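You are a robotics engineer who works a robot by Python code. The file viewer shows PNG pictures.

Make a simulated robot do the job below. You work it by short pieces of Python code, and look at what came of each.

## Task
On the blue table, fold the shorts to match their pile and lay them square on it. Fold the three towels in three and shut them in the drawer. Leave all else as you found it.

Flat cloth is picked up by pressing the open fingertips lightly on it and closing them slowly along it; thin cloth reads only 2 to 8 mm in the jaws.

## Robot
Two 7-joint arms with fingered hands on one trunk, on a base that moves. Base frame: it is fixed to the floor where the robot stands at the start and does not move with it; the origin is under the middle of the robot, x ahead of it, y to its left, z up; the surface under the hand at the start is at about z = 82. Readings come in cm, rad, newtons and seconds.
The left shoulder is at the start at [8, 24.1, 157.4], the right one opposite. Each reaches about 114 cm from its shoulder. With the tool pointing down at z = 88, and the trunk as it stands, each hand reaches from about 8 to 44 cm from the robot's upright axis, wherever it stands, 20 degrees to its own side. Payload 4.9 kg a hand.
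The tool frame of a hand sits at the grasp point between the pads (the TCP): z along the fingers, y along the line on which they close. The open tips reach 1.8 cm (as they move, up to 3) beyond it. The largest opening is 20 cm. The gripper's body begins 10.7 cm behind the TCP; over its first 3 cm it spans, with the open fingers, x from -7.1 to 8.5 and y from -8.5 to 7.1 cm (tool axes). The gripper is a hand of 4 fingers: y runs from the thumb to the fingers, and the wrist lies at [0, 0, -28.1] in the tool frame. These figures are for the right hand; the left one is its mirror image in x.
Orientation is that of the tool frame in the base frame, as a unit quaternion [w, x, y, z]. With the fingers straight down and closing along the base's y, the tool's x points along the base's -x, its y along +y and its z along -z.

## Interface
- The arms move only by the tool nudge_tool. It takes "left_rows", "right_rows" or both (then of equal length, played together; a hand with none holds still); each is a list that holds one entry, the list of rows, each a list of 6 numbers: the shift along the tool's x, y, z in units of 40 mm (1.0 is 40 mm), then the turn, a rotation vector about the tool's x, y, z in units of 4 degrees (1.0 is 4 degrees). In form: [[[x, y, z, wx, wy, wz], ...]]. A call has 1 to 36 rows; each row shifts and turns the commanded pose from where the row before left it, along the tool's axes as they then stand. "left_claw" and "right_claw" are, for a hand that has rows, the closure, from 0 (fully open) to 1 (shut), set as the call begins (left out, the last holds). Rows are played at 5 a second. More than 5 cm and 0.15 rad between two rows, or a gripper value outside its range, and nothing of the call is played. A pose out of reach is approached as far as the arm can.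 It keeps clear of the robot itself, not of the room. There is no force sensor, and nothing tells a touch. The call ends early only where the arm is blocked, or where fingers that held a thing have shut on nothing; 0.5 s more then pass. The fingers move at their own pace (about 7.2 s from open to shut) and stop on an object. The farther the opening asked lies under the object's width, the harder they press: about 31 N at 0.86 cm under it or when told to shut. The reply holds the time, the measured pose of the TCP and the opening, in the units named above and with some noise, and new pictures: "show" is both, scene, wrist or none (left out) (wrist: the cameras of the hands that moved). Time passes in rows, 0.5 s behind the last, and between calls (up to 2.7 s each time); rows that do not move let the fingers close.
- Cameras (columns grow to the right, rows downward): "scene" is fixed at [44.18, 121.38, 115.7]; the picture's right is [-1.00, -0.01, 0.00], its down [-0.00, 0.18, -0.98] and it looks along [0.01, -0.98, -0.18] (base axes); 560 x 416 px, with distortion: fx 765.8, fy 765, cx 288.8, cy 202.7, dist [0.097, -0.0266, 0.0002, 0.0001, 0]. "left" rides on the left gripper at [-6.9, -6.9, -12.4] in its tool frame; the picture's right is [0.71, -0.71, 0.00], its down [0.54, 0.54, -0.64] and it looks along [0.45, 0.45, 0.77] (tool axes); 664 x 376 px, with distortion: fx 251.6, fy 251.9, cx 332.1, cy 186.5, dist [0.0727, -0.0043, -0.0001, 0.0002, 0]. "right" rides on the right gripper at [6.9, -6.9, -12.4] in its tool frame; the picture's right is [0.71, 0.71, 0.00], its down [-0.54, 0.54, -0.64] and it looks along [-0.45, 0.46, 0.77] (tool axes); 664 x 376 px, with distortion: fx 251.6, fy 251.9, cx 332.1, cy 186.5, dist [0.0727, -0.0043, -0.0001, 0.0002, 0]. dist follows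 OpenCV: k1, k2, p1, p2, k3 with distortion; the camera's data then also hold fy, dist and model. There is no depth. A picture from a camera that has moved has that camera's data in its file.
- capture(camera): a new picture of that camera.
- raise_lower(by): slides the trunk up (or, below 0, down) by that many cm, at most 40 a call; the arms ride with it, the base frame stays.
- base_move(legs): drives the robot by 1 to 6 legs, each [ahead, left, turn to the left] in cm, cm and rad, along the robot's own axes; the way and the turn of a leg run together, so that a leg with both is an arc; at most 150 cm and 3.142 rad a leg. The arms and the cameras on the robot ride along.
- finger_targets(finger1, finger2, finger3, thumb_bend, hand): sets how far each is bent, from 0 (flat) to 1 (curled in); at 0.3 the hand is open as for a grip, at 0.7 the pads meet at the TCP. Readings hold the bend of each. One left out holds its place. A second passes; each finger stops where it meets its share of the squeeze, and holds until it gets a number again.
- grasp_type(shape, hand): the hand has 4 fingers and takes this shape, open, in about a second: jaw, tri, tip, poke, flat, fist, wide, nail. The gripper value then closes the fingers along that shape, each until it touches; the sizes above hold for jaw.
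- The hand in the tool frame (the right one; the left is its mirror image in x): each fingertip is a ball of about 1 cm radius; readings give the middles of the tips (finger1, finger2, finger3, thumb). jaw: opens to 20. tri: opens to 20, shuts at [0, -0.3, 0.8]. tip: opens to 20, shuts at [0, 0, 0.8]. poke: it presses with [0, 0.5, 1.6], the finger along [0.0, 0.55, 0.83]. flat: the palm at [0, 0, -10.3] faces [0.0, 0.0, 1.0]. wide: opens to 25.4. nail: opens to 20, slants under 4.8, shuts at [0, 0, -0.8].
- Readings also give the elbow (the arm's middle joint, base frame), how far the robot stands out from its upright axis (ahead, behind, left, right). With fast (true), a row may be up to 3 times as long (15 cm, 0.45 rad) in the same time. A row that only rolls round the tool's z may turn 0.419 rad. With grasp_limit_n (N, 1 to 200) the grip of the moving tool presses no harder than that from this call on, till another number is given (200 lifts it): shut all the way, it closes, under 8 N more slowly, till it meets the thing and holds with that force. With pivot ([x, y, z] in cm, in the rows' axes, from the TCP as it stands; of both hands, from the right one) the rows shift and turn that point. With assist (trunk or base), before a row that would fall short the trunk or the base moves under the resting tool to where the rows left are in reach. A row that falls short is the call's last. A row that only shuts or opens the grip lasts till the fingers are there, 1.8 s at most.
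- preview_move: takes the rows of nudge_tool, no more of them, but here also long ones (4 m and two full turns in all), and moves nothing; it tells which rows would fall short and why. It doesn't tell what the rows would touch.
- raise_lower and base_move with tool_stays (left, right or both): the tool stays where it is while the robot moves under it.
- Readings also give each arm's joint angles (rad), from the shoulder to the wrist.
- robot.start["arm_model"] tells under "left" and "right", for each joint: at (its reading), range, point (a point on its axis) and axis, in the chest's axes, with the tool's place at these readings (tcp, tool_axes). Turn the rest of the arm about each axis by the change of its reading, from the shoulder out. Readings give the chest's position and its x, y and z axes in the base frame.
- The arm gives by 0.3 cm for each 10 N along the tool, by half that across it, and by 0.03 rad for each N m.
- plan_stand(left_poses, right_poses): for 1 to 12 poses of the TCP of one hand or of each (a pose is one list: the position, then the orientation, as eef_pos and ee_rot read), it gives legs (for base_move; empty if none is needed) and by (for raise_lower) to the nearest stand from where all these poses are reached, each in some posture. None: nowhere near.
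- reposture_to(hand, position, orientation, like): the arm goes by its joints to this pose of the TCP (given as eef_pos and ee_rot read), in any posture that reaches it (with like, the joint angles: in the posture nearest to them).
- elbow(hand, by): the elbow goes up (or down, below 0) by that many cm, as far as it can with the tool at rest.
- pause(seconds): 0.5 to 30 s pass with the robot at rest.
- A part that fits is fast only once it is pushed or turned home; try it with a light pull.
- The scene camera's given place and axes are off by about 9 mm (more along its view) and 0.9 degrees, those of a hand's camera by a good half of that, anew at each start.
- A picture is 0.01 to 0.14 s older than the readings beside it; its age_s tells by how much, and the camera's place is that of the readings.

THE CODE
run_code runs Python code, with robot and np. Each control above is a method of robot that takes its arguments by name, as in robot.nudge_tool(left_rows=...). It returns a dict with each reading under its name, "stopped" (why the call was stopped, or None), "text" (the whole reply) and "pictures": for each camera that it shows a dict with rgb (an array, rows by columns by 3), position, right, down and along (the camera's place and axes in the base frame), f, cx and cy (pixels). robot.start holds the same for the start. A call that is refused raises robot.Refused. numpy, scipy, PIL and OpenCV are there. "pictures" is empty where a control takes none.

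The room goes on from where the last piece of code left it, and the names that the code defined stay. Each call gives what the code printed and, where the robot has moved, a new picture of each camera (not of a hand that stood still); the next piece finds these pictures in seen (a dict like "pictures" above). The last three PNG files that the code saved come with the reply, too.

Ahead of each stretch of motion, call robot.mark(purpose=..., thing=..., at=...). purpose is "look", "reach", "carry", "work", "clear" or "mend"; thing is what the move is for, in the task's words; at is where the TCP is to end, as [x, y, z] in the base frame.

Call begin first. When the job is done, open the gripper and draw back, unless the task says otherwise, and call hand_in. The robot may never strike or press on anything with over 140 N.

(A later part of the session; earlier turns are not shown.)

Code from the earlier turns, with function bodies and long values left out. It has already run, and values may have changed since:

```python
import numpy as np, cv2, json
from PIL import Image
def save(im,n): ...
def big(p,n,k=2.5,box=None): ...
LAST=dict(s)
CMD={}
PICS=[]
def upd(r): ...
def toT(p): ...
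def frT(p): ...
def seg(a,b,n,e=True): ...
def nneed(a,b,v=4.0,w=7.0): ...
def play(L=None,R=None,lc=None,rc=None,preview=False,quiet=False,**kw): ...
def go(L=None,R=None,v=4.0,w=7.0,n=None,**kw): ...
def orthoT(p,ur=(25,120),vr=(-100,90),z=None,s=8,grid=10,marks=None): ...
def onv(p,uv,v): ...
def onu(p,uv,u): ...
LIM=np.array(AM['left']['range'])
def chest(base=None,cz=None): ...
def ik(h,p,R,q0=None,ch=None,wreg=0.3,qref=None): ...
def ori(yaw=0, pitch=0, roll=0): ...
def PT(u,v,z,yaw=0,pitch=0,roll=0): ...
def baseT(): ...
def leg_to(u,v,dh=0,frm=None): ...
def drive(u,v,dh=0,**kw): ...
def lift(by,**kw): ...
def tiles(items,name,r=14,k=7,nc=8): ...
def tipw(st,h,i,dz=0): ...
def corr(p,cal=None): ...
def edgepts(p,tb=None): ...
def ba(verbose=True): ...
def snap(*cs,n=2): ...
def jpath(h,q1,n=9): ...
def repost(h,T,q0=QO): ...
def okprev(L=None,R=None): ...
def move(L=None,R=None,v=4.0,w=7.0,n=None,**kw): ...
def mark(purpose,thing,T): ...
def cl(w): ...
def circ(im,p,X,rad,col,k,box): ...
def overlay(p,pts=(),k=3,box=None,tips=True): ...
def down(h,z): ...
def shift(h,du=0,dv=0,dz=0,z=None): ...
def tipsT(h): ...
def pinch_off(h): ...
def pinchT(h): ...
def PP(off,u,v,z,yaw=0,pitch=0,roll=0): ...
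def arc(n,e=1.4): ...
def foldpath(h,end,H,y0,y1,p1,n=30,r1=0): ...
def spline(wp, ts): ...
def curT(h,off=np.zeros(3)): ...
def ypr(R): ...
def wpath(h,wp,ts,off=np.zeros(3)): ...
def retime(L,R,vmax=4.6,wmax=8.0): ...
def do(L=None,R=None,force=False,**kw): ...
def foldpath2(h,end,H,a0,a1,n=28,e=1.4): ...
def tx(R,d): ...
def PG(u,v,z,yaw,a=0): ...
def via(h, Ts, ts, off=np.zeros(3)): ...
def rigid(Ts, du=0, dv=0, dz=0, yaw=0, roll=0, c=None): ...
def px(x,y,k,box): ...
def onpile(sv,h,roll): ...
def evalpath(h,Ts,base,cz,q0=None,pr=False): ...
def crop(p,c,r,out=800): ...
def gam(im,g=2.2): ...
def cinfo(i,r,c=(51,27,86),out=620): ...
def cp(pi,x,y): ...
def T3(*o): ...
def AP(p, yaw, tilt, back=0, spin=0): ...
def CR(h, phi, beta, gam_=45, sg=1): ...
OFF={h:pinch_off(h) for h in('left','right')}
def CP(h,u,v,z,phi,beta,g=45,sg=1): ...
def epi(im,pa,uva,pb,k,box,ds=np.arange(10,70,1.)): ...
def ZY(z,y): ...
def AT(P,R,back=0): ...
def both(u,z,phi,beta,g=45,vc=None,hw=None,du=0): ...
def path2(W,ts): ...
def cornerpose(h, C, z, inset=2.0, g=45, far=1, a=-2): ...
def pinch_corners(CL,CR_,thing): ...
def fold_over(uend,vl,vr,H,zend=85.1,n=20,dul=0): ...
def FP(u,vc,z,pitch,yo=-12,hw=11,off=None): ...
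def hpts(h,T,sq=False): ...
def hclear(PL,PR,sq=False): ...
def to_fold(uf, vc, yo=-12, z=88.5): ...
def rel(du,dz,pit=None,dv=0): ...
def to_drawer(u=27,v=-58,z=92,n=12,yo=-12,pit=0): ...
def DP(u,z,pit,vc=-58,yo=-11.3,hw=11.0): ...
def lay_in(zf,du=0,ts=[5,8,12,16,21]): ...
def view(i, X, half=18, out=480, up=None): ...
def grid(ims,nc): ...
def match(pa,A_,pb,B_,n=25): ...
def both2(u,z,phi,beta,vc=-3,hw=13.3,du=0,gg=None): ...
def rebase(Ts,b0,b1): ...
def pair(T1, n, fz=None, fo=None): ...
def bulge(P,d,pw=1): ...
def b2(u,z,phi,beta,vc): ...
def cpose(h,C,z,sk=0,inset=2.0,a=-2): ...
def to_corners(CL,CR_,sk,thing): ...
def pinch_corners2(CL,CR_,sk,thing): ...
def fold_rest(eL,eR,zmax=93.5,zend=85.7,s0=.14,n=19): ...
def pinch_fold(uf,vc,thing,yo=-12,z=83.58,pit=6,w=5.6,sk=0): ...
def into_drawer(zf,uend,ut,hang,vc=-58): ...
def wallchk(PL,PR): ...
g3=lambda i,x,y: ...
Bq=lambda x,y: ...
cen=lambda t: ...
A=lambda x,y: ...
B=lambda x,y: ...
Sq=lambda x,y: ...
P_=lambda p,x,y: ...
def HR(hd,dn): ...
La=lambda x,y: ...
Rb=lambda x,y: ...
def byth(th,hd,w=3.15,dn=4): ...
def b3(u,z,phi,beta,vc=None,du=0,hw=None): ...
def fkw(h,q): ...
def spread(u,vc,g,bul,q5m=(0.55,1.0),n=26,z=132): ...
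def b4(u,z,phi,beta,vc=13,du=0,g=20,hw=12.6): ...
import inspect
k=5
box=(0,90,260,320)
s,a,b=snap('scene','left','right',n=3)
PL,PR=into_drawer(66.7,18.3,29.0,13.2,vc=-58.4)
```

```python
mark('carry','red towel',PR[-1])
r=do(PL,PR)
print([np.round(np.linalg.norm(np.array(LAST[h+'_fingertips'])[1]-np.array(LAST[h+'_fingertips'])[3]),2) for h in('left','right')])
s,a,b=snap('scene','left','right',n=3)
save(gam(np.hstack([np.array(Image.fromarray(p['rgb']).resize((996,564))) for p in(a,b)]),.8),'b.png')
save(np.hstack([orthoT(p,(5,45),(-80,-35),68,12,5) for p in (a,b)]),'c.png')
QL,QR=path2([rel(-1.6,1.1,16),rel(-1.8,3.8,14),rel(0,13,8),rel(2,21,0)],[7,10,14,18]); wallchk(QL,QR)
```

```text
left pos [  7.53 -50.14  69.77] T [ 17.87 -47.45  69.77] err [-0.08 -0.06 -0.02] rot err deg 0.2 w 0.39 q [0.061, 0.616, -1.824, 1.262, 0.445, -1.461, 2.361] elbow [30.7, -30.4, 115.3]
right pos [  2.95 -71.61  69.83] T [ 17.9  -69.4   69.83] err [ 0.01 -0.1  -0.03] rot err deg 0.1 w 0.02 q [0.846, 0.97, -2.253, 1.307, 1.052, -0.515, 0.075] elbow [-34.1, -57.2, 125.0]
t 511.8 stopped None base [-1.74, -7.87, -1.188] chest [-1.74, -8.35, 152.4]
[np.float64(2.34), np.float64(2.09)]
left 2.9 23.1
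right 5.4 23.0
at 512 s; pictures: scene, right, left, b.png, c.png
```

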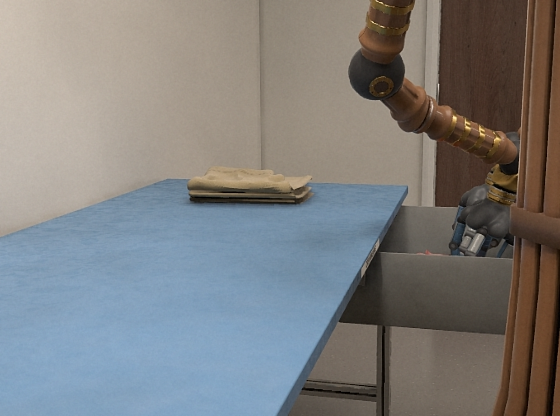

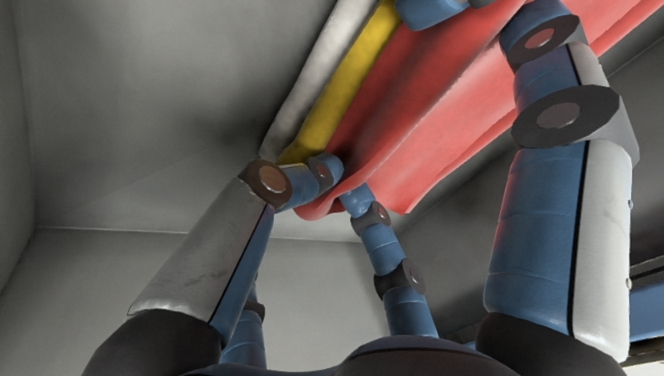

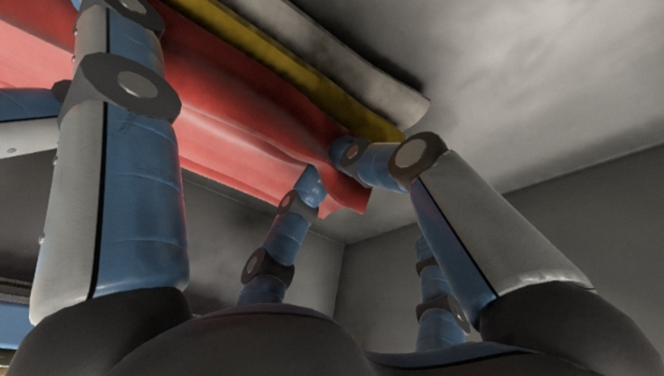

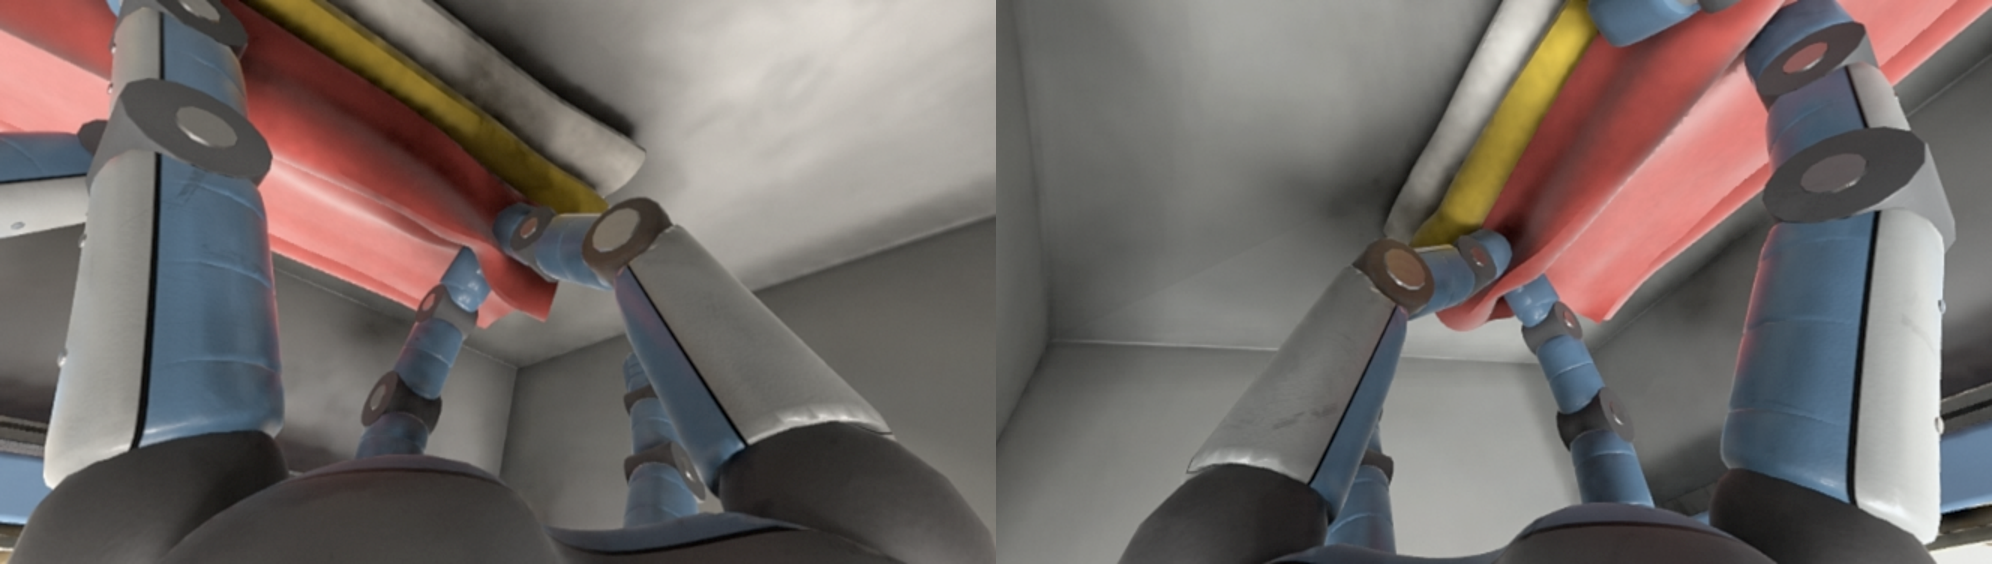

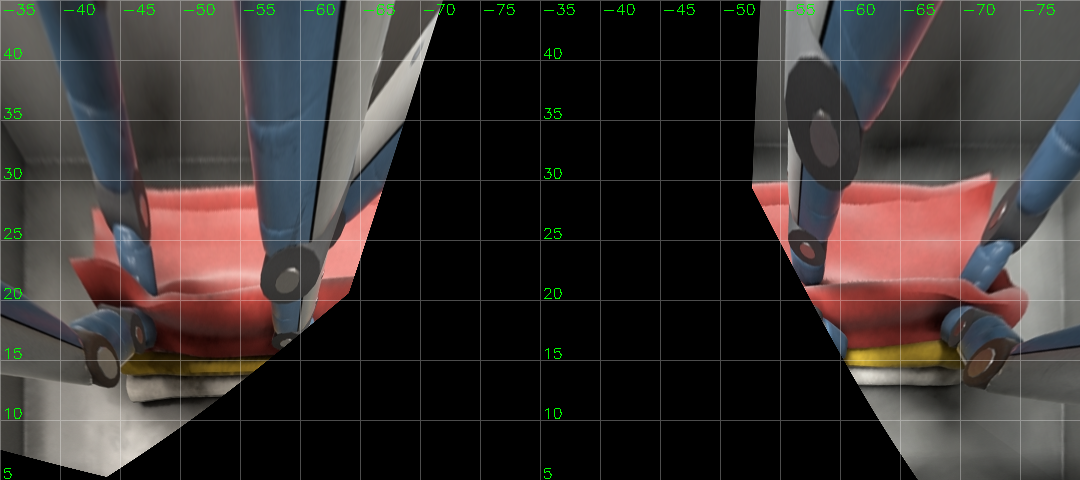

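```python
QL,QR=path2([rel(-1.5,1.3,14),rel(-1.7,4.0,12),rel(0,13,8),rel(1,21,4)],[7,10,14,18]); wallchk(QL,QR)
keep=dict(CMD); 
q=np.array(LAST['right_joint angles'])
for cz in(152.4,146,140):
  for pit in(55,65,75):
    CMD['right']=QR[-1]
    P=QR+via('right',[PT(5,-64,91,-5,25),PT(-7,-59,80,0,pit-10),PT(-6,-58,69,0,pit),PT(35,-58,68.5,0,pit)],[6,12,18,36])
    print(cz,pit,evalpath('right',P,baseT(),cz))
CMD.update(keep)
for i in range(72,92):
    p=PICS[i]; print(i,p['state']['clock'],toT(np.array(p['position'])).round(0),p['rgb'].shape)
```

```text
left 3.2 23.2
right 5.8 23.1
152.4 55 (np.float64(0.0), np.float64(0.0))
152.4 65 (np.float64(0.01), np.float64(0.0))
152.4 75 (np.float64(0.0), np.float64(0.1))
146 55 (np.float64(0.0), np.float64(0.0))
146 65 (np.float64(0.0), np.float64(0.1))
146 75 (np.float64(0.0), np.float64(0.2))
140 55 (np.float64(0.0), np.float64(0.0))
140 65 (np.float64(0.0), np.float64(0.3))
140 75 (np.float64(0.0), np.float64(0.6))
72 130.4 [ 18. 128. 116.] (416, 560, 3)
73 134.3 [ 18. 128. 116.] (416, 560, 3)
74 134.3 [ 41. -40. 118.] (376, 664, 3)
75 134.3 [-13. -60. 116.] (376, 664, 3)
76 138.5 [ 18. 128. 116.] (416, 560, 3)
77 138.5 [ 11. -51.  68.] (376, 664, 3)
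78 144.5 [ 18. 128. 116.] (416, 560, 3)
79 144.5 [ 20. -51.  64.] (376, 664, 3)
80 148.2 [ 18. 128. 116.] (416, 560, 3)
81 148.2 [ 41. -40. 118.] (376, 664, 3)
82 148.2 [ -2. -51.  64.] (376, 664, 3)
83 151.0 [ 18. 128. 116.] (416, 560, 3)
84 151.0 [ 41. -40. 118.] (376, 664, 3)
85 151.0 [-14. -51.  64.] (376, 664, 3)
86 152.5 [ 18. 128. 116.] (416, 560, 3)
87 152.5 [ 41. -40. 118.] (376, 664, 3)
88 152.5 [-16. -51.  64.] (376, 664, 3)
89 159.4 [-12. -57. 112.] (376, 664, 3)
90 159.4 [ 18. 128. 116.] (416, 560, 3)
91 166.0 [ 18. 128. 116.] (416, 560, 3)
at 512 s; pictures: none, as the robot has not moved
```

```python
save(gam(np.hstack([np.array(Image.fromarray(PICS[i]['rgb']).resize((996,564))) for i in(77,88)]),.8),'b.png')
save(gam(np.array(Image.fromarray(PICS[89]['rgb']).resize((1328,752))),.8),'a.png')
print([ (j['range']) for j in robot.start['arm_model']['right']['joints']] if 'joints' in robot.start['arm_model']['right'] else robot.start['arm_model']['right'].keys())
for i in (76,78,80,86): st=PICS[i]['state']; print(st['right_joint angles'],st['chest position'],toT(np.array(st['right_elbow'])).round())
keep=dict(CMD); CMD['right']=QR[-1]; pit=60
P=QR+via('right',[PT(5,-64,91,-5,25),PT(-7,-59,80,0,pit-10),PT(-6,-58,69,0,pit),PT(35,-58,68.5,0,pit)],[6,12,18,36]); CMD.update(keep)
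evalpath('right',P[::3]+[P[-1]],baseT(),152.4,pr=True)
```

```text
dict_keys(['at', 'range', 'point', 'axis', 'slides', 'tcp', 'tool_axes'])
[1.422, 0.452, -2.204, 1.485, 1.915, -0.482, -1.703] [-2.7, -11.02, 138.38] [-34. -38.  97.]
[1.126, 0.093, -1.62, 1.164, 1.848, -0.759, -1.981] [-2.53, -11.06, 138.35] [-20. -33.  94.]
[1.705, 0.538, -2.353, 1.37, 2.354, -0.771, -2.19] [-2.72, -11.0, 138.34] [-40. -34.  98.]
[1.855, 0.681, -2.377, 1.342, 2.417, -0.99, -2.264] [-2.48, -11.12, 138.31] [-46. -32. 102.]
    ([1.01, 0.76, -2.02, 1.29, 0.94, -0.75, -0.18], [-24.0, -56.0, 119.0])
    ([1.07, 0.67, -1.91, 1.31, 0.83, -0.89, -0.25], [-24.0, -53.0, 117.0])
    ([1.09, 0.62, -1.84, 1.34, 0.76, -1.01, -0.27], [-24.0, -52.0, 115.0])
    ([1.12, 0.6, -1.8, 1.42, 0.7, -1.13, -0.27], [-24.0, -51.0, 115.0])
    ([1.08, 0.64, -1.74, 1.56, 0.69, -1.31, -0.17], [-24.0, -53.0, 116.0])
    ([1.01, 0.75, -1.72, 1.67, 0.77, -1.43, -0.04], [-24.0, -57.0, 119.0])
    ([1.09, 0.83, -1.79, 1.8, 0.83, -1.44, 0.01], [-27.0, -58.0, 122.0])
    ([1.43, 0.92, -2.04, 1.99, 0.87, -1.18, -0.11], [-38.0, -54.0, 124.0])
    ([1.58, 1.17, -2.3, 2.05, 0.98, -0.71, -0.22], [-47.0, -52.0, 132.0])
    ([1.73, 1.2, -2.53, 1.88, 1.61, -0.3, -1.06], [-51.0, -47.0, 133.0])
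    ([1.83, 1.05, -2.56, 1.58, 2.43, -0.45, -2.07], [-50.0, -42.0, 127.0])
    ([1.84, 0.86, -2.53, 1.27, 2.57, -0.64, -2.33], [-45.0, -40.0, 121.0])
    ([1.84, 0.77, -2.49, 1.12, 2.6, -0.75, -2.42], [-42.0, -39.0, 118.0])
    ([1.83, 0.74, -2.49, 1.14, 2.58, -0.71, -2.39], [-41.0, -39.0, 117.0])
    ([1.79, 0.7, -2.47, 1.17, 2.54, -0.63, -2.34], [-39.0, -40.0, 116.0])
    ([1.72, 0.62, -2.42, 1.18, 2.45, -0.55, -2.26], [-36.0, -40.0, 114.0])
    ([1.6, 0.52, -2.31, 1.16, 2.31, -0.48, -2.12], [-30.0, -41.0, 112.0])
    ([1.37, 0.36, -2.03, 1.06, 2.06, -0.46, -1.95], [-23.0, -40.0, 110.0])
    ([0.94, 0.3, -1.62, 0.93, 2.02, -0.44, -1.93], [-16.0, -41.0, 110.0])
at 512 s; pictures: b.png, a.png
```

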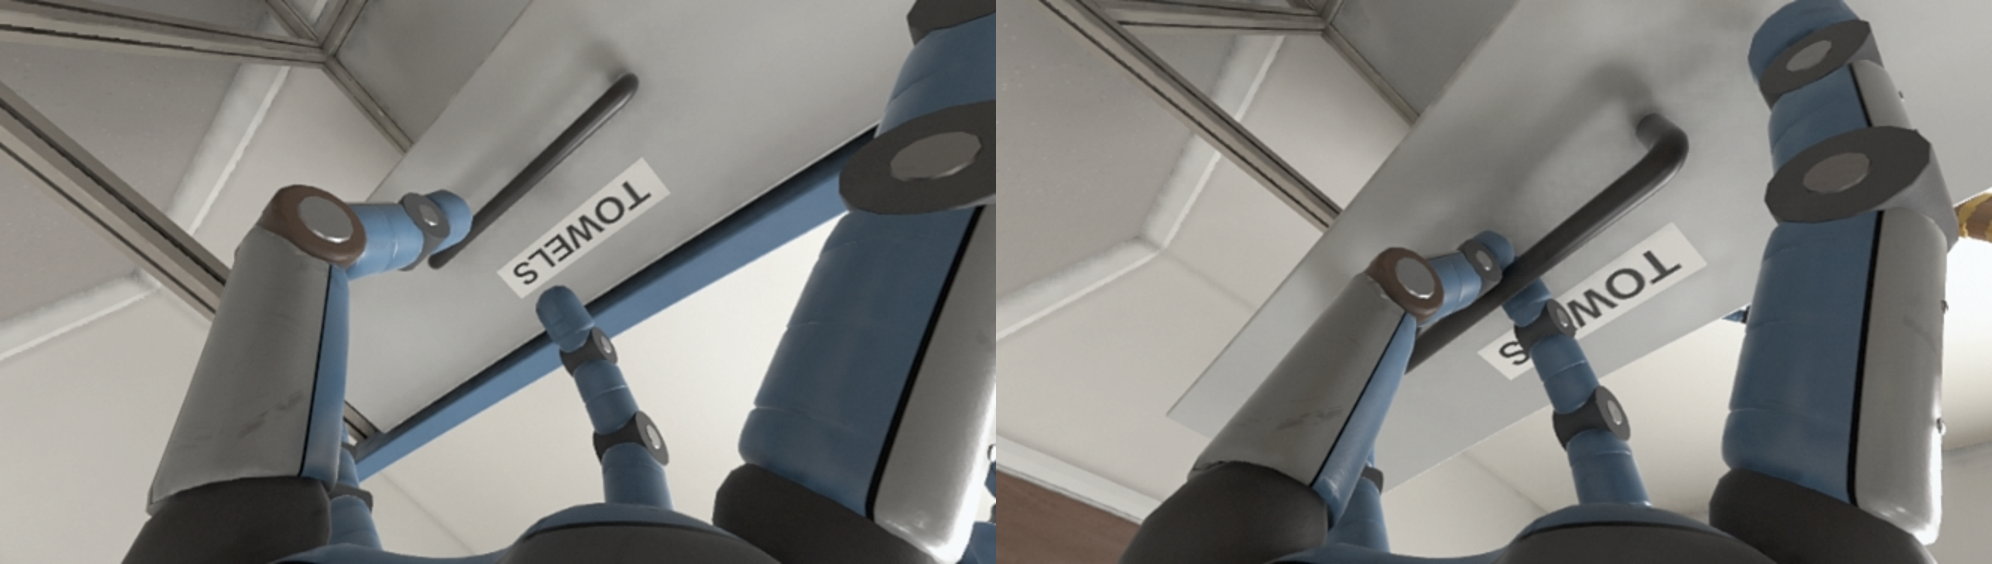

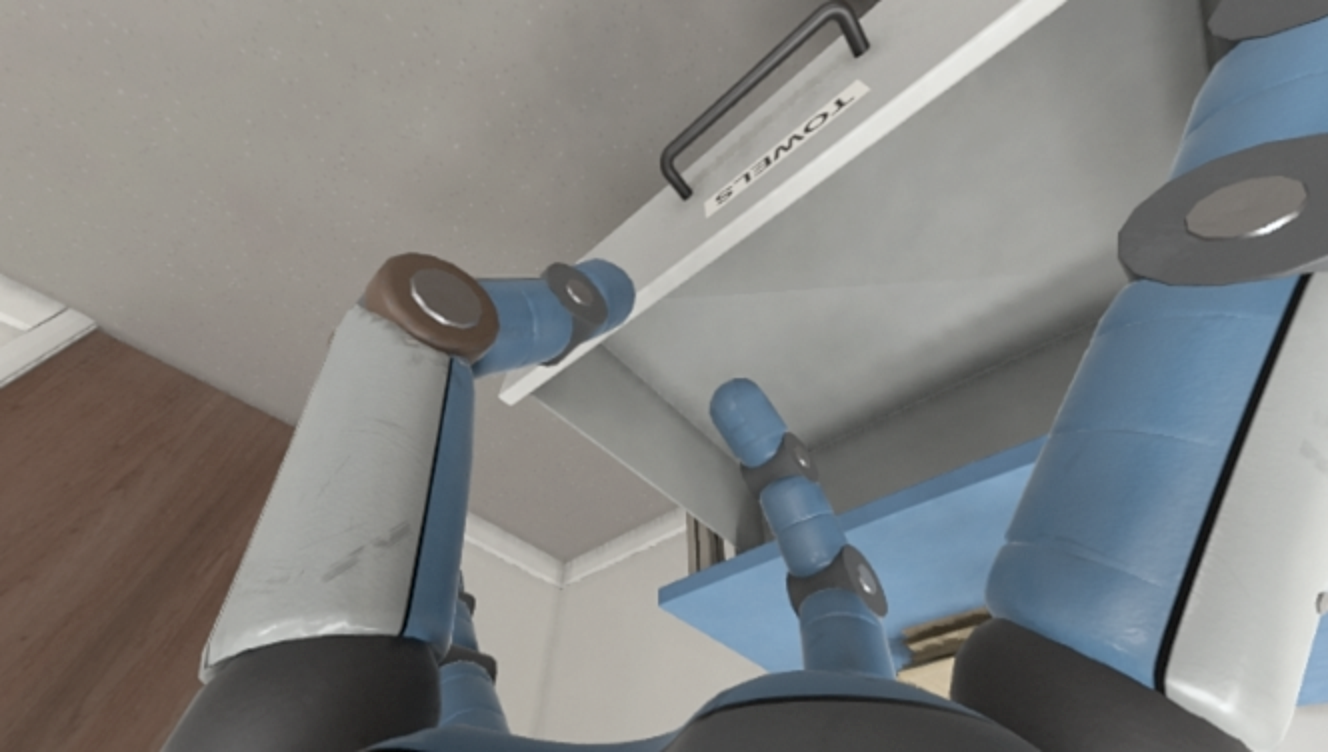

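```python
print(LIM.round(2).tolist())
keep=dict(CMD)
for cz in(152.4,):
 for yaw in(0,-8):
  for pit in(45,52,60):
    CMD['right']=QR[-1]
    P=QR+via('right',[PT(5,-64,91,yaw,20),PT(-7,-59,80,yaw,pit-10),PT(-6,-58,69,yaw,pit),PT(34,-58,68.5,yaw,pit)],[6,12,18,36])
    print(cz,yaw,pit,evalpath('right',P,baseT(),cz))
CMD.update(keep)
CMD['right']=QR[-1]; pit=50;yaw=-8
P=QR+via('right',[PT(5,-64,91,yaw,20),PT(-7,-59,80,yaw,pit-10),PT(-6,-58,69,yaw,pit),PT(34,-58,68.5,yaw,pit)],[6,12,18,36]); CMD.update(keep)
evalpath('right',P[15::3]+[P[-1]],baseT(),152.4,pr=True)
print(okprev(None,P))
```

```text
[[-1.87, 1.87], [-1.15, 2.16], [-2.57, 2.57], [0.03, 2.57], [-2.86, 2.86], [-2.01, 2.01], [-3.0, 3.0]]
152.4 0 45 (np.float64(0.0), np.float64(0.0))
152.4 0 52 (np.float64(0.0), np.float64(0.0))
152.4 0 60 (np.float64(0.0), np.float64(0.0))
152.4 -8 45 (np.float64(0.0), np.float64(0.0))
152.4 -8 52 (np.float64(0.0), np.float64(0.0))
152.4 -8 60 (np.float64(0.0), np.float64(0.0))
    ([0.89, 1.07, -1.99, 1.67, 1.01, -1.15, 0.2], [-23.0, -66.0, 130.0])
    ([1.0, 1.03, -1.92, 1.8, 0.96, -1.28, 0.16], [-27.0, -64.0, 128.0])
    ([1.35, 0.98, -2.04, 1.98, 0.88, -1.19, 0.0], [-37.0, -57.0, 126.0])
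    ([1.55, 1.14, -2.26, 2.07, 0.93, -0.86, -0.09], [-46.0, -53.0, 132.0])
    ([1.69, 1.21, -2.5, 1.95, 1.13, -0.43, -0.43], [-50.0, -49.0, 134.0])
    ([1.78, 1.1, -2.57, 1.71, 1.83, -0.32, -1.29], [-50.0, -44.0, 129.0])
    ([1.8, 0.94, -2.57, 1.44, 2.29, -0.42, -1.85], [-46.0, -42.0, 123.0])
    ([1.8, 0.86, -2.55, 1.32, 2.43, -0.49, -2.04], [-44.0, -41.0, 121.0])
    ([1.78, 0.84, -2.54, 1.33, 2.39, -0.45, -1.99], [-43.0, -42.0, 120.0])
    ([1.73, 0.79, -2.52, 1.35, 2.3, -0.39, -1.88], [-41.0, -42.0, 119.0])
    ([1.64, 0.72, -2.47, 1.35, 2.13, -0.33, -1.69], [-38.0, -44.0, 117.0])
    ([1.51, 0.62, -2.36, 1.31, 1.85, -0.29, -1.4], [-32.0, -45.0, 114.0])
    ([1.33, 0.46, -2.12, 1.22, 1.5, -0.35, -1.13], [-25.0, -43.0, 111.0])
    ([1.02, 0.38, -1.82, 1.1, 1.4, -0.36, -1.06], [-18.0, -44.0, 111.0])
PREVIEW: right hand would fall short: row 34, 36 (row 34: the arm would meet the other arm; short by 1.5 cm and 0.0 rad; the last pose is in reach with the trunk moved by -5.0 cm; with assist the robot looks for a place from which the rows are in reach)
right fingertips at the last pose, as now bent (base frame): [[25.0, -53.1, 69.3], [22.5, -64.4, 68.8], [17.7, -75.7, 66.9], [21.2, -63.8, 67.2]]
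False
at 512 s; pictures: scene
```

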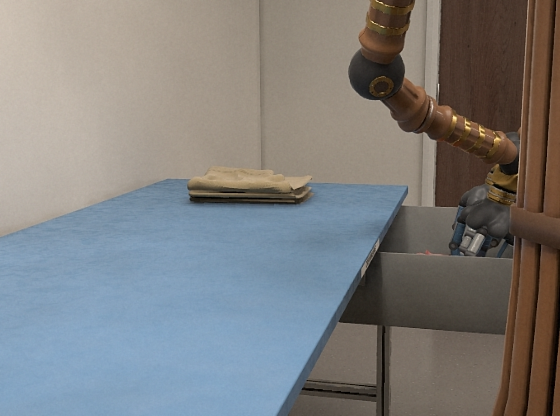

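```python
QL,QR=path2([rel(-1.5,1.3,14),rel(-1.7,4.0,12),rel(-.5,13,10),rel(-1,21,8)],[7,10,14,18]); wallchk(QL,QR); print(hclear(QL,QR).min())
mark('clear','red towel',QR[-1])
r=do(QL,QR,lc=cl(5.5),rc=cl(5.5))
s,a,b=snap('scene','left','right',n=3)
save(gam(np.hstack([np.array(Image.fromarray(p['rgb']).resize((996,564))) for p in(a,b)]),.8),'b.png')
save(np.hstack([orthoT(p,(5,45),(-80,-35),68.5,14,5) for p in (a,b)]),'c.png')
big(s,'a.png',7,(380,180,540,290))
```

```text
left 3.2 22.9
right 5.8 22.8
1.7
left pos [  6.75 -49.94  90.85] T [ 17.07 -47.42  90.85] err [-0.03 -0.04 -0.  ] rot err deg 0.1 w 5.47 q [0.344, 0.754, -1.791, 1.864, 0.653, -1.756, 2.354] elbow [40.5, -31.2, 119.1]
right pos [  2.21 -71.37  90.86] T [ 17.12 -69.32  90.86] err [ 0.09 -0.04 -0.07] rot err deg 0.2 w 5.59 q [0.859, 1.311, -2.131, 1.798, 1.124, -0.977, 0.347] elbow [-37.5, -63.6, 138.7]
t 516.4 stopped None base [-1.74, -7.87, -1.188] chest [-1.69, -8.38, 152.32]
at 516 s; pictures: scene, right, left, b.png, c.png, a.png
```

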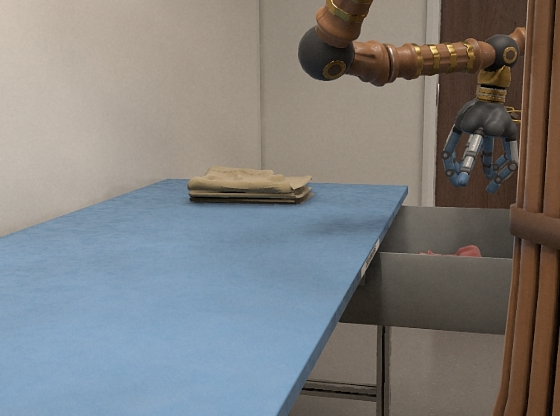

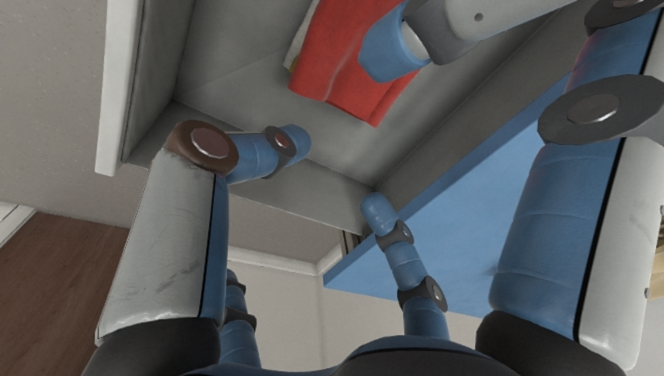

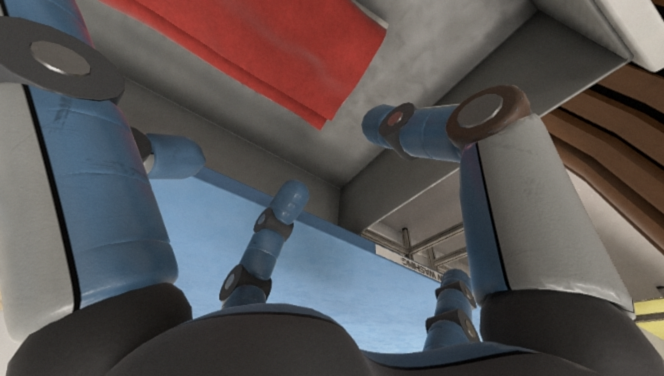

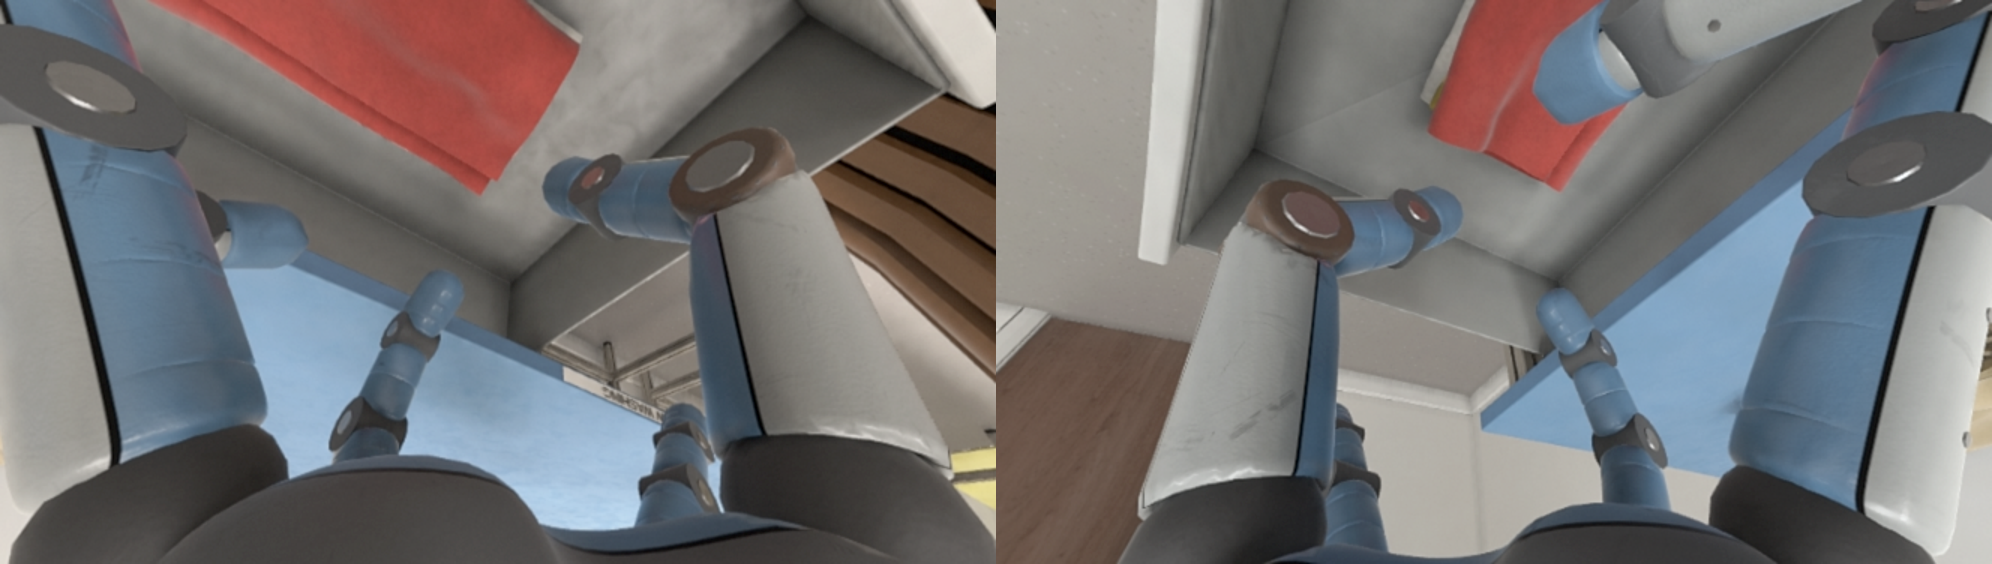

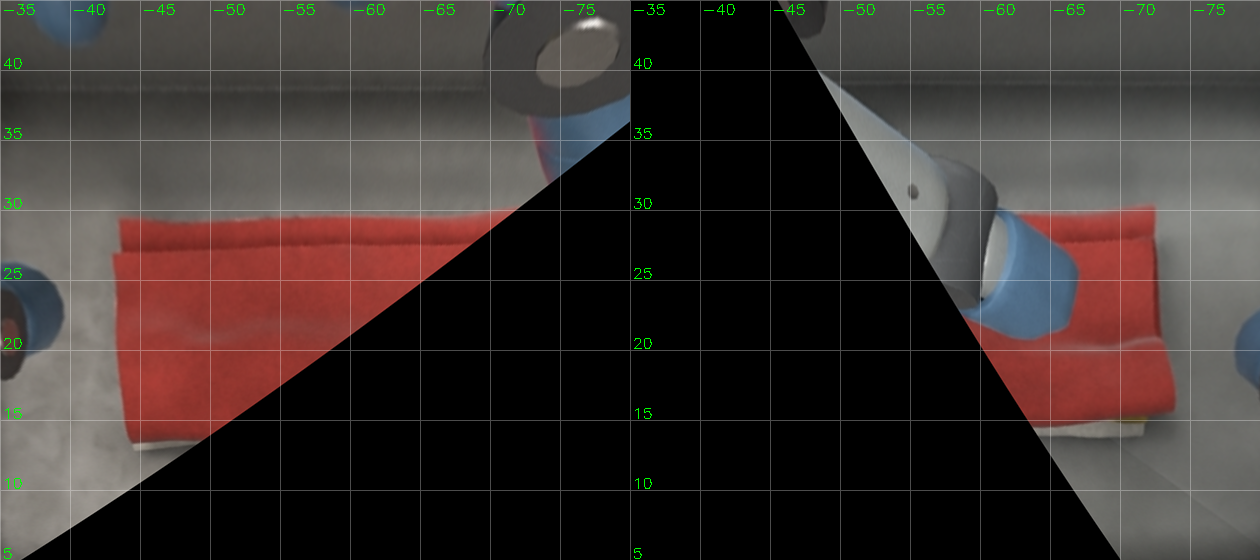

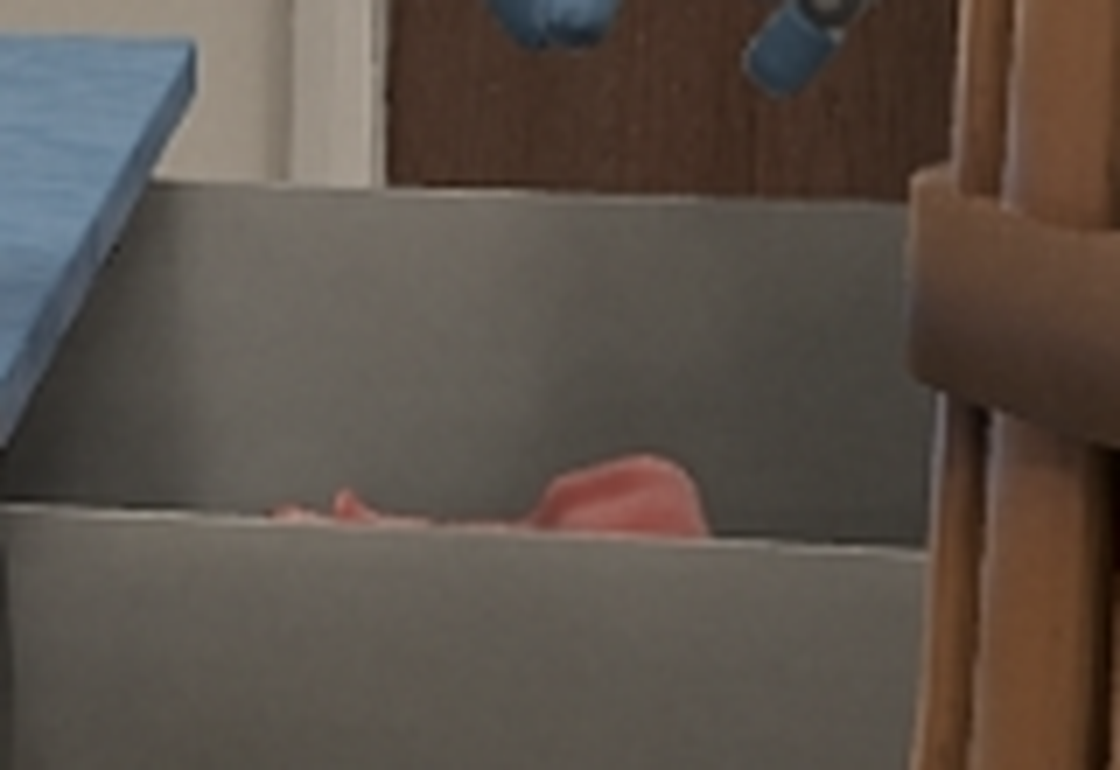

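```python
for xy in((650,455),(345,490),(450,522),(545,490)):
    print(onv(s,[px(*xy,7,(380,180,540,290))],-73)[0].round(1))
yaw,pit=-6,55
PR=via('right',[PT(6,-65,90,-9,22),PT(-5.5,-60,82,yaw,pit-12),PT(-7,-58,72.5,yaw,pit-2),PT(-5.5,-58,68.8,yaw,pit)],[7,13,17,21])
PL=via('left',[PT(27,-38,97,-22,10),PT(42,-24,103,-40,10)],[9,21])
print(hclear(PL,PR).min(),evalpath('left',PL,baseT(),152.4),evalpath('right',PR,baseT(),152.4))
# clearance to the drawer front and handle
def hp(h,T,w=5.5):
    X,rr=hpts(h,T); e=np.array([[0,s_*y,z] for s_ in(1,-1) for y,z in((w/2+1,.6),(w/2+2.5,-2.5),(w/2+4.5,-6.5))]); X=np.vstack([X,T[0]+e@T[1].T]); return np.array([toT(x) for x in X]),np.r_[rr,[1.15,1.3,1.5]*2]
def boxd(X,lo,hi): return np.linalg.norm(np.maximum(np.maximum(np.array(lo)-X,X-np.array(hi)),0),axis=1)
for T in PR[3::2]:
    X,rr=hp('right',T); print(toT(T[0]).round(1),(boxd(X,(1.2,-88,61.7),(3,-27.8,78.5))-rr).min().round(1),(boxd(X,(-3,-65.5,67.8),(1.2,-50.5,69))-rr).min().round(1))
T=PT(33.3,-58,68.7,yaw,pit); X,rr=hp('right',T); print('end',X[-6:].round(1),(boxd(X,(35.6,-98,78.6),(111,70,82))-rr).min())
print(okprev(*retime(PL,PR)))
```

```text
[ 16.9 -73.   70.6]
[ 27.9 -73.   68.7]
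[ 24.  -73.   67.7]
[ 20.6 -73.   69.1]
-1.6 (np.float64(0.04), np.float64(0.0)) (np.float64(0.0), np.float64(0.0))
[ 11.  -67.   90.6] 10.3 19.8
[  7.7 -65.7  90.2] 8.8 18.4
[  4.  -64.2  89.5] 7.5 17.1
[ -0.6 -62.5  87.1] 6.1 14.4
[ -4.5 -60.7  83.8] 5.9 11.3
[ -6.1 -59.3  79.8] 4.1 7.9
[ -6.9 -58.2  74.4] 4.1 4.5
[ -6.9 -58.   71.2] 4.2 3.3
[ -6.1 -58.   69.2] 3.5 1.2
end [[ 35.9 -58.4  71.4]
 [ 34.2 -58.5  74.4]
 [ 32.1 -58.8  78.3]
 [ 31.7 -57.6  65.3]
 [ 28.3 -57.5  65.9]
 [ 23.8 -57.2  66.5]] 1.9989221299141038
True
at 516 s; pictures: scene
```

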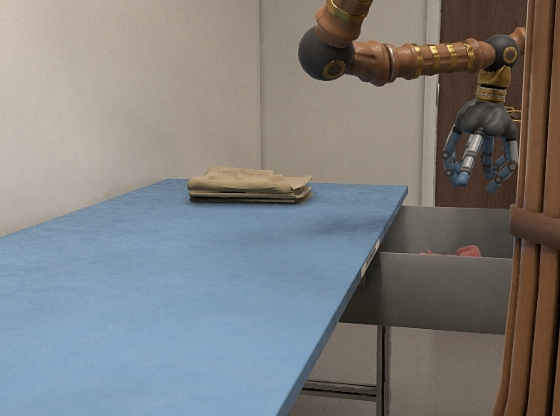

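```python
PR=via('right',[PT(13,-69,91,-11,13),PT(4,-66,90,-9,25),PT(-5.5,-60,82,yaw,pit-12),PT(-7,-58,72.5,yaw,pit-2),PT(-5.8,-58,68.8,yaw,pit)],[4,8,13,17,21])
PL=via('left',[PT(19,-40,93,-13,12),PT(29,-33,97,-20,18),PT(44,-28,100,-30,25)],[5,11,21])
print(hclear(PL,PR),evalpath('left',PL,baseT(),152.4),evalpath('right',PR,baseT(),152.4))
for T in PR[3::2]+[PR[-1]]:
    X,rr=hp('right',T); print(toT(T[0]).round(1),(boxd(X,(1.2,-88,61.7),(3,-27.8,78.5))-rr).min().round(1),(boxd(X,(-3,-65.5,67.8),(1.2,-50.5,69))-rr).min().round(1))
push=seg(PR[-1],PT(33.5,-58,68.7,yaw,pit),15)
print(okprev(PL+[PL[-1]]*15,PR+push))
```

```text
[ 1.5  0.7 -0.7 -1.7 -0.3  3.1  7.2 11.4 15.7 20.3 24.6 28.5 31.8 34.8 37.8 40.7 43.  44.8 46.3 47.5 48.3] (np.float64(0.17), np.float64(0.0)) (np.float64(0.0), np.float64(0.0))
[ 13. -69.  91.] 11.7 21.2
[  8.8 -67.9  90.7] 9.5 19.3
[  4. -66.  90.] 8.1 17.6
[ -0.5 -63.5  87.8] 6.7 15.1
[ -4.5 -60.9  84. ] 6.1 11.5
[ -6.1 -59.3  79.7] 4.0 7.8
[ -6.9 -58.2  74.4] 4.1 4.5
[ -6.9 -58.   71.2] 4.2 3.3
[ -6.3 -58.   69.2] 3.7 1.3
[ -5.8 -58.   68.8] 3.2 0.7
True
at 516 s; pictures: scene
```

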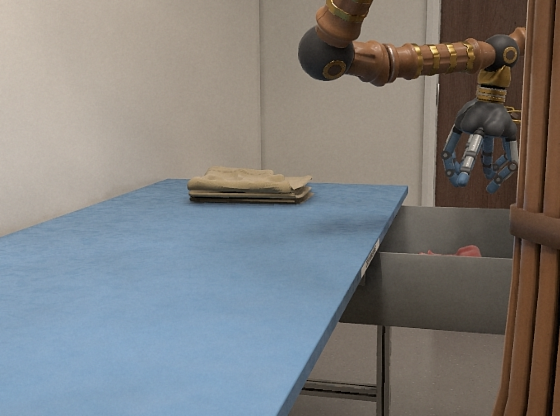

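```python
PR=via('right',[PT(16.3,-69.6,91,-11,11),PT(5,-66.5,90.2,-9,25),PT(-5.5,-60,82,yaw,pit-12),PT(-7.2,-58,72.5,yaw,pit-2),PT(-6.5,-58,68.8,yaw,pit)],[4,9,14,18,22])
PL=via('left',[PT(17.3,-37.5,92.5,-12,12),PT(28,-31,97,-20,18),PT(44,-28,100,-30,25)],[5,11,22])
hc=hclear(PL,PR); print(hc)
if hc.min()>1.2:
    mark('reach','drawer',PR[-1])
    r=do(PL,PR)
    s,a,b=snap('scene','left','right',n=3)
    print(tipsT('right'))
    big(overlay(b,[frT([-2.4,v,68.4]) for v in(-51,-58,-65)]+[frT([1.2,v,z]) for v in(-51,-58,-65,-88) for z in(78.5,61.7)],2,None,False),'a.png',1)
```

```text
[ 2.5  2.9  3.1  3.   2.4  1.8  3.8  7.7 12.  16.3 20.7 25.  29.1 32.6 35.5 38.6 41.4 43.7 45.4 46.9 48.1 48.9]
left pos [ 37.2  -36.6   99.92] T [ 44.05 -27.99  99.92] err [ 0.05  0.   -0.08] rot err deg 0.2 w 5.47 q [0.873, 1.323, -2.311, 2.41, 0.653, -1.712, 2.201] elbow [63.2, -22.3, 138.6]
right pos [-18.35 -55.34  68.77] T [ -6.34 -57.96  68.77] err [ 0.16  0.01 -0.03] rot err deg 0.1 w 5.59 q [1.861, 0.819, -2.522, 1.239, 2.494, -0.627, -2.199] elbow [-51.1, -29.3, 119.3]
t 521.7 stopped None base [-1.74, -7.87, -1.188] chest [-1.69, -8.09, 152.28]
[[-3.48, -58.33, 71.47], [-7.83, -57.54, 65.29]]
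at 522 s; pictures: scene, right, left, a.png
```

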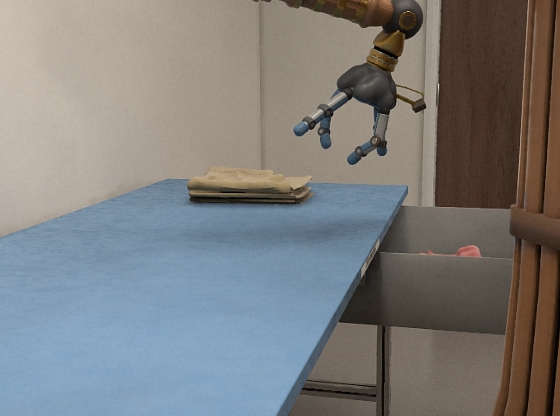

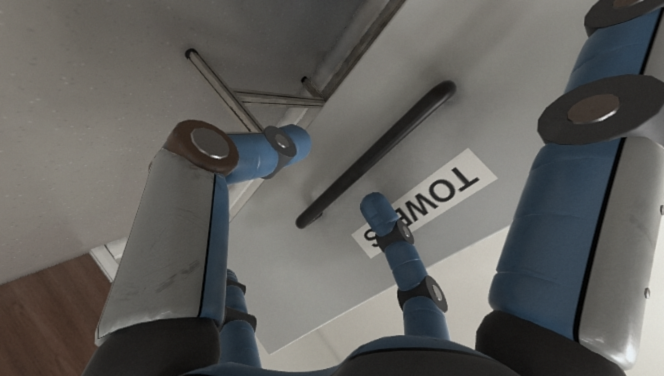

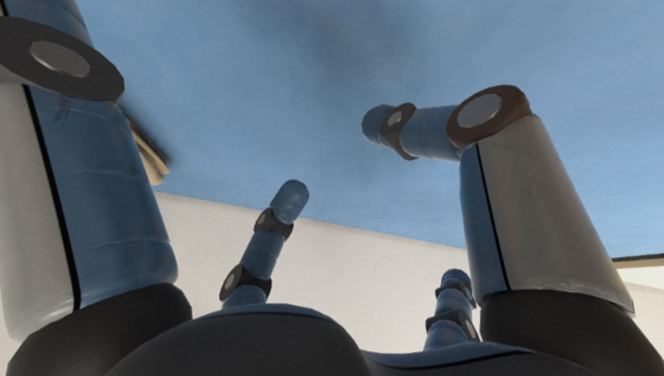

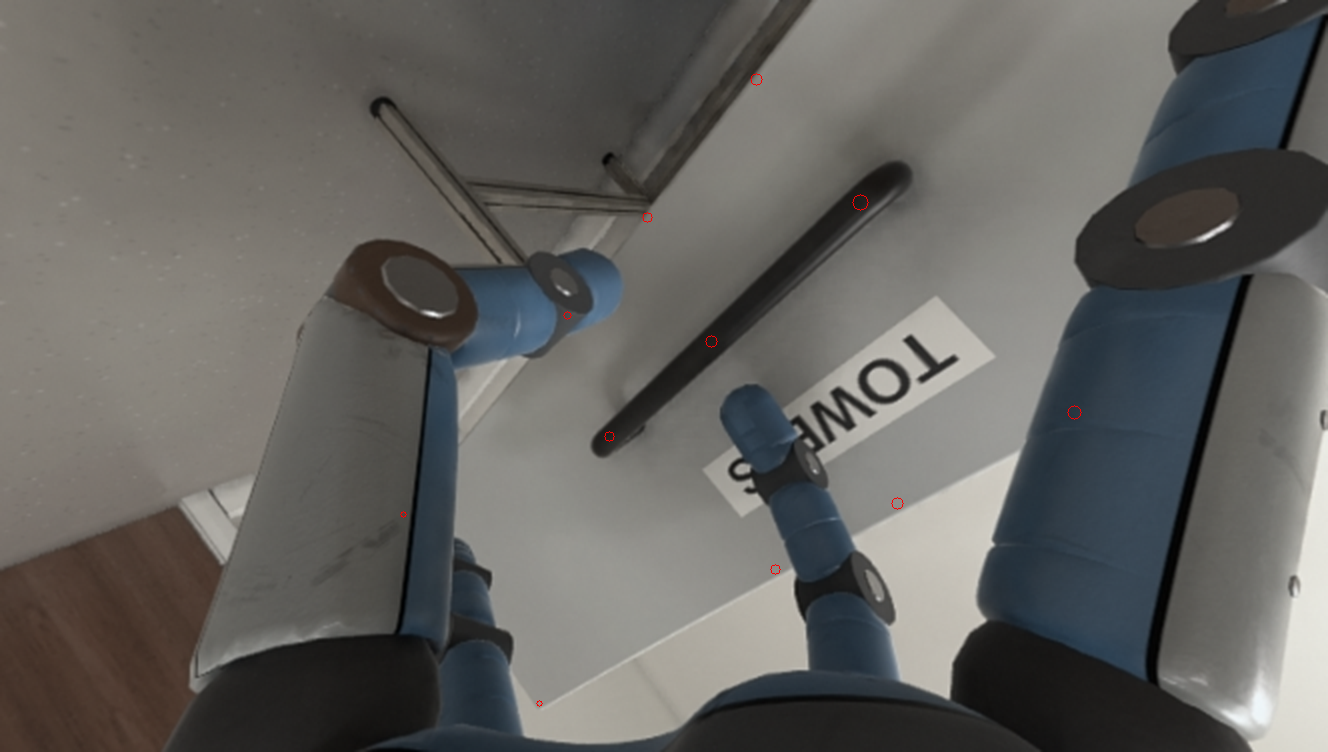

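```python
P=via('right',[PT(-2.6,-58,68.8,yaw,pit),PT(27.5,-58,68.8,yaw,pit),PT(32.1,-58,68.8,yaw,pit),PT(33.3,-58,68.8,yaw,pit)],[5,20,25,29])
print(np.diff([toT(T[0])[0] for T in P]).round(1))
mark('work','drawer',P[-1])
r=do(None,P)
s,b=snap('scene','right',n=3)
print(tipsT('right'),LAST['right_fingertips'])
big(overlay(b,[frT([33.3,v,68.4]) for v in(-51,-58,-65)]+[frT([36.85,v,z]) for v in(-51,-58,-65,-88) for z in(78.5,61.7)],2,None,False),'a.png',1)
save(np.hstack([overlay(p,[],6,(330,170,480,350),False) for p in(PICS[0],s)]),'b.png')
```

```text
[0.7 0.8 0.9 1.  1.2 1.5 1.8 2.  2.2 2.3 2.4 2.4 2.4 2.4 2.3 2.1 1.9 1.7 1.4 1.2 1.1 1.  0.8 0.6 0.4 0.4 0.3 0.1]
right pos [ 20.42 -63.66  68.91] T [ 33.31 -57.97  68.91] err [0.02 0.03 0.11] rot err deg 0.2 w 5.45 q [0.955, 0.527, -2.044, 1.087, 2.354, -0.18, -1.784] elbow [-29.3, -43.7, 112.8]
t 527.9 stopped None base [-1.75, -7.87, -1.188] chest [-1.53, -8.14, 152.35]
[[36.0, -58.23, 71.36], [31.83, -57.55, 65.42]] [[14.44, -0.03, -1.2], [0.1, 3.55, 0.81], [-13.98, -0.02, -0.89], [0.03, -3.73, 0.78]]
at 528 s; pictures: scene, right, a.png, b.png
```

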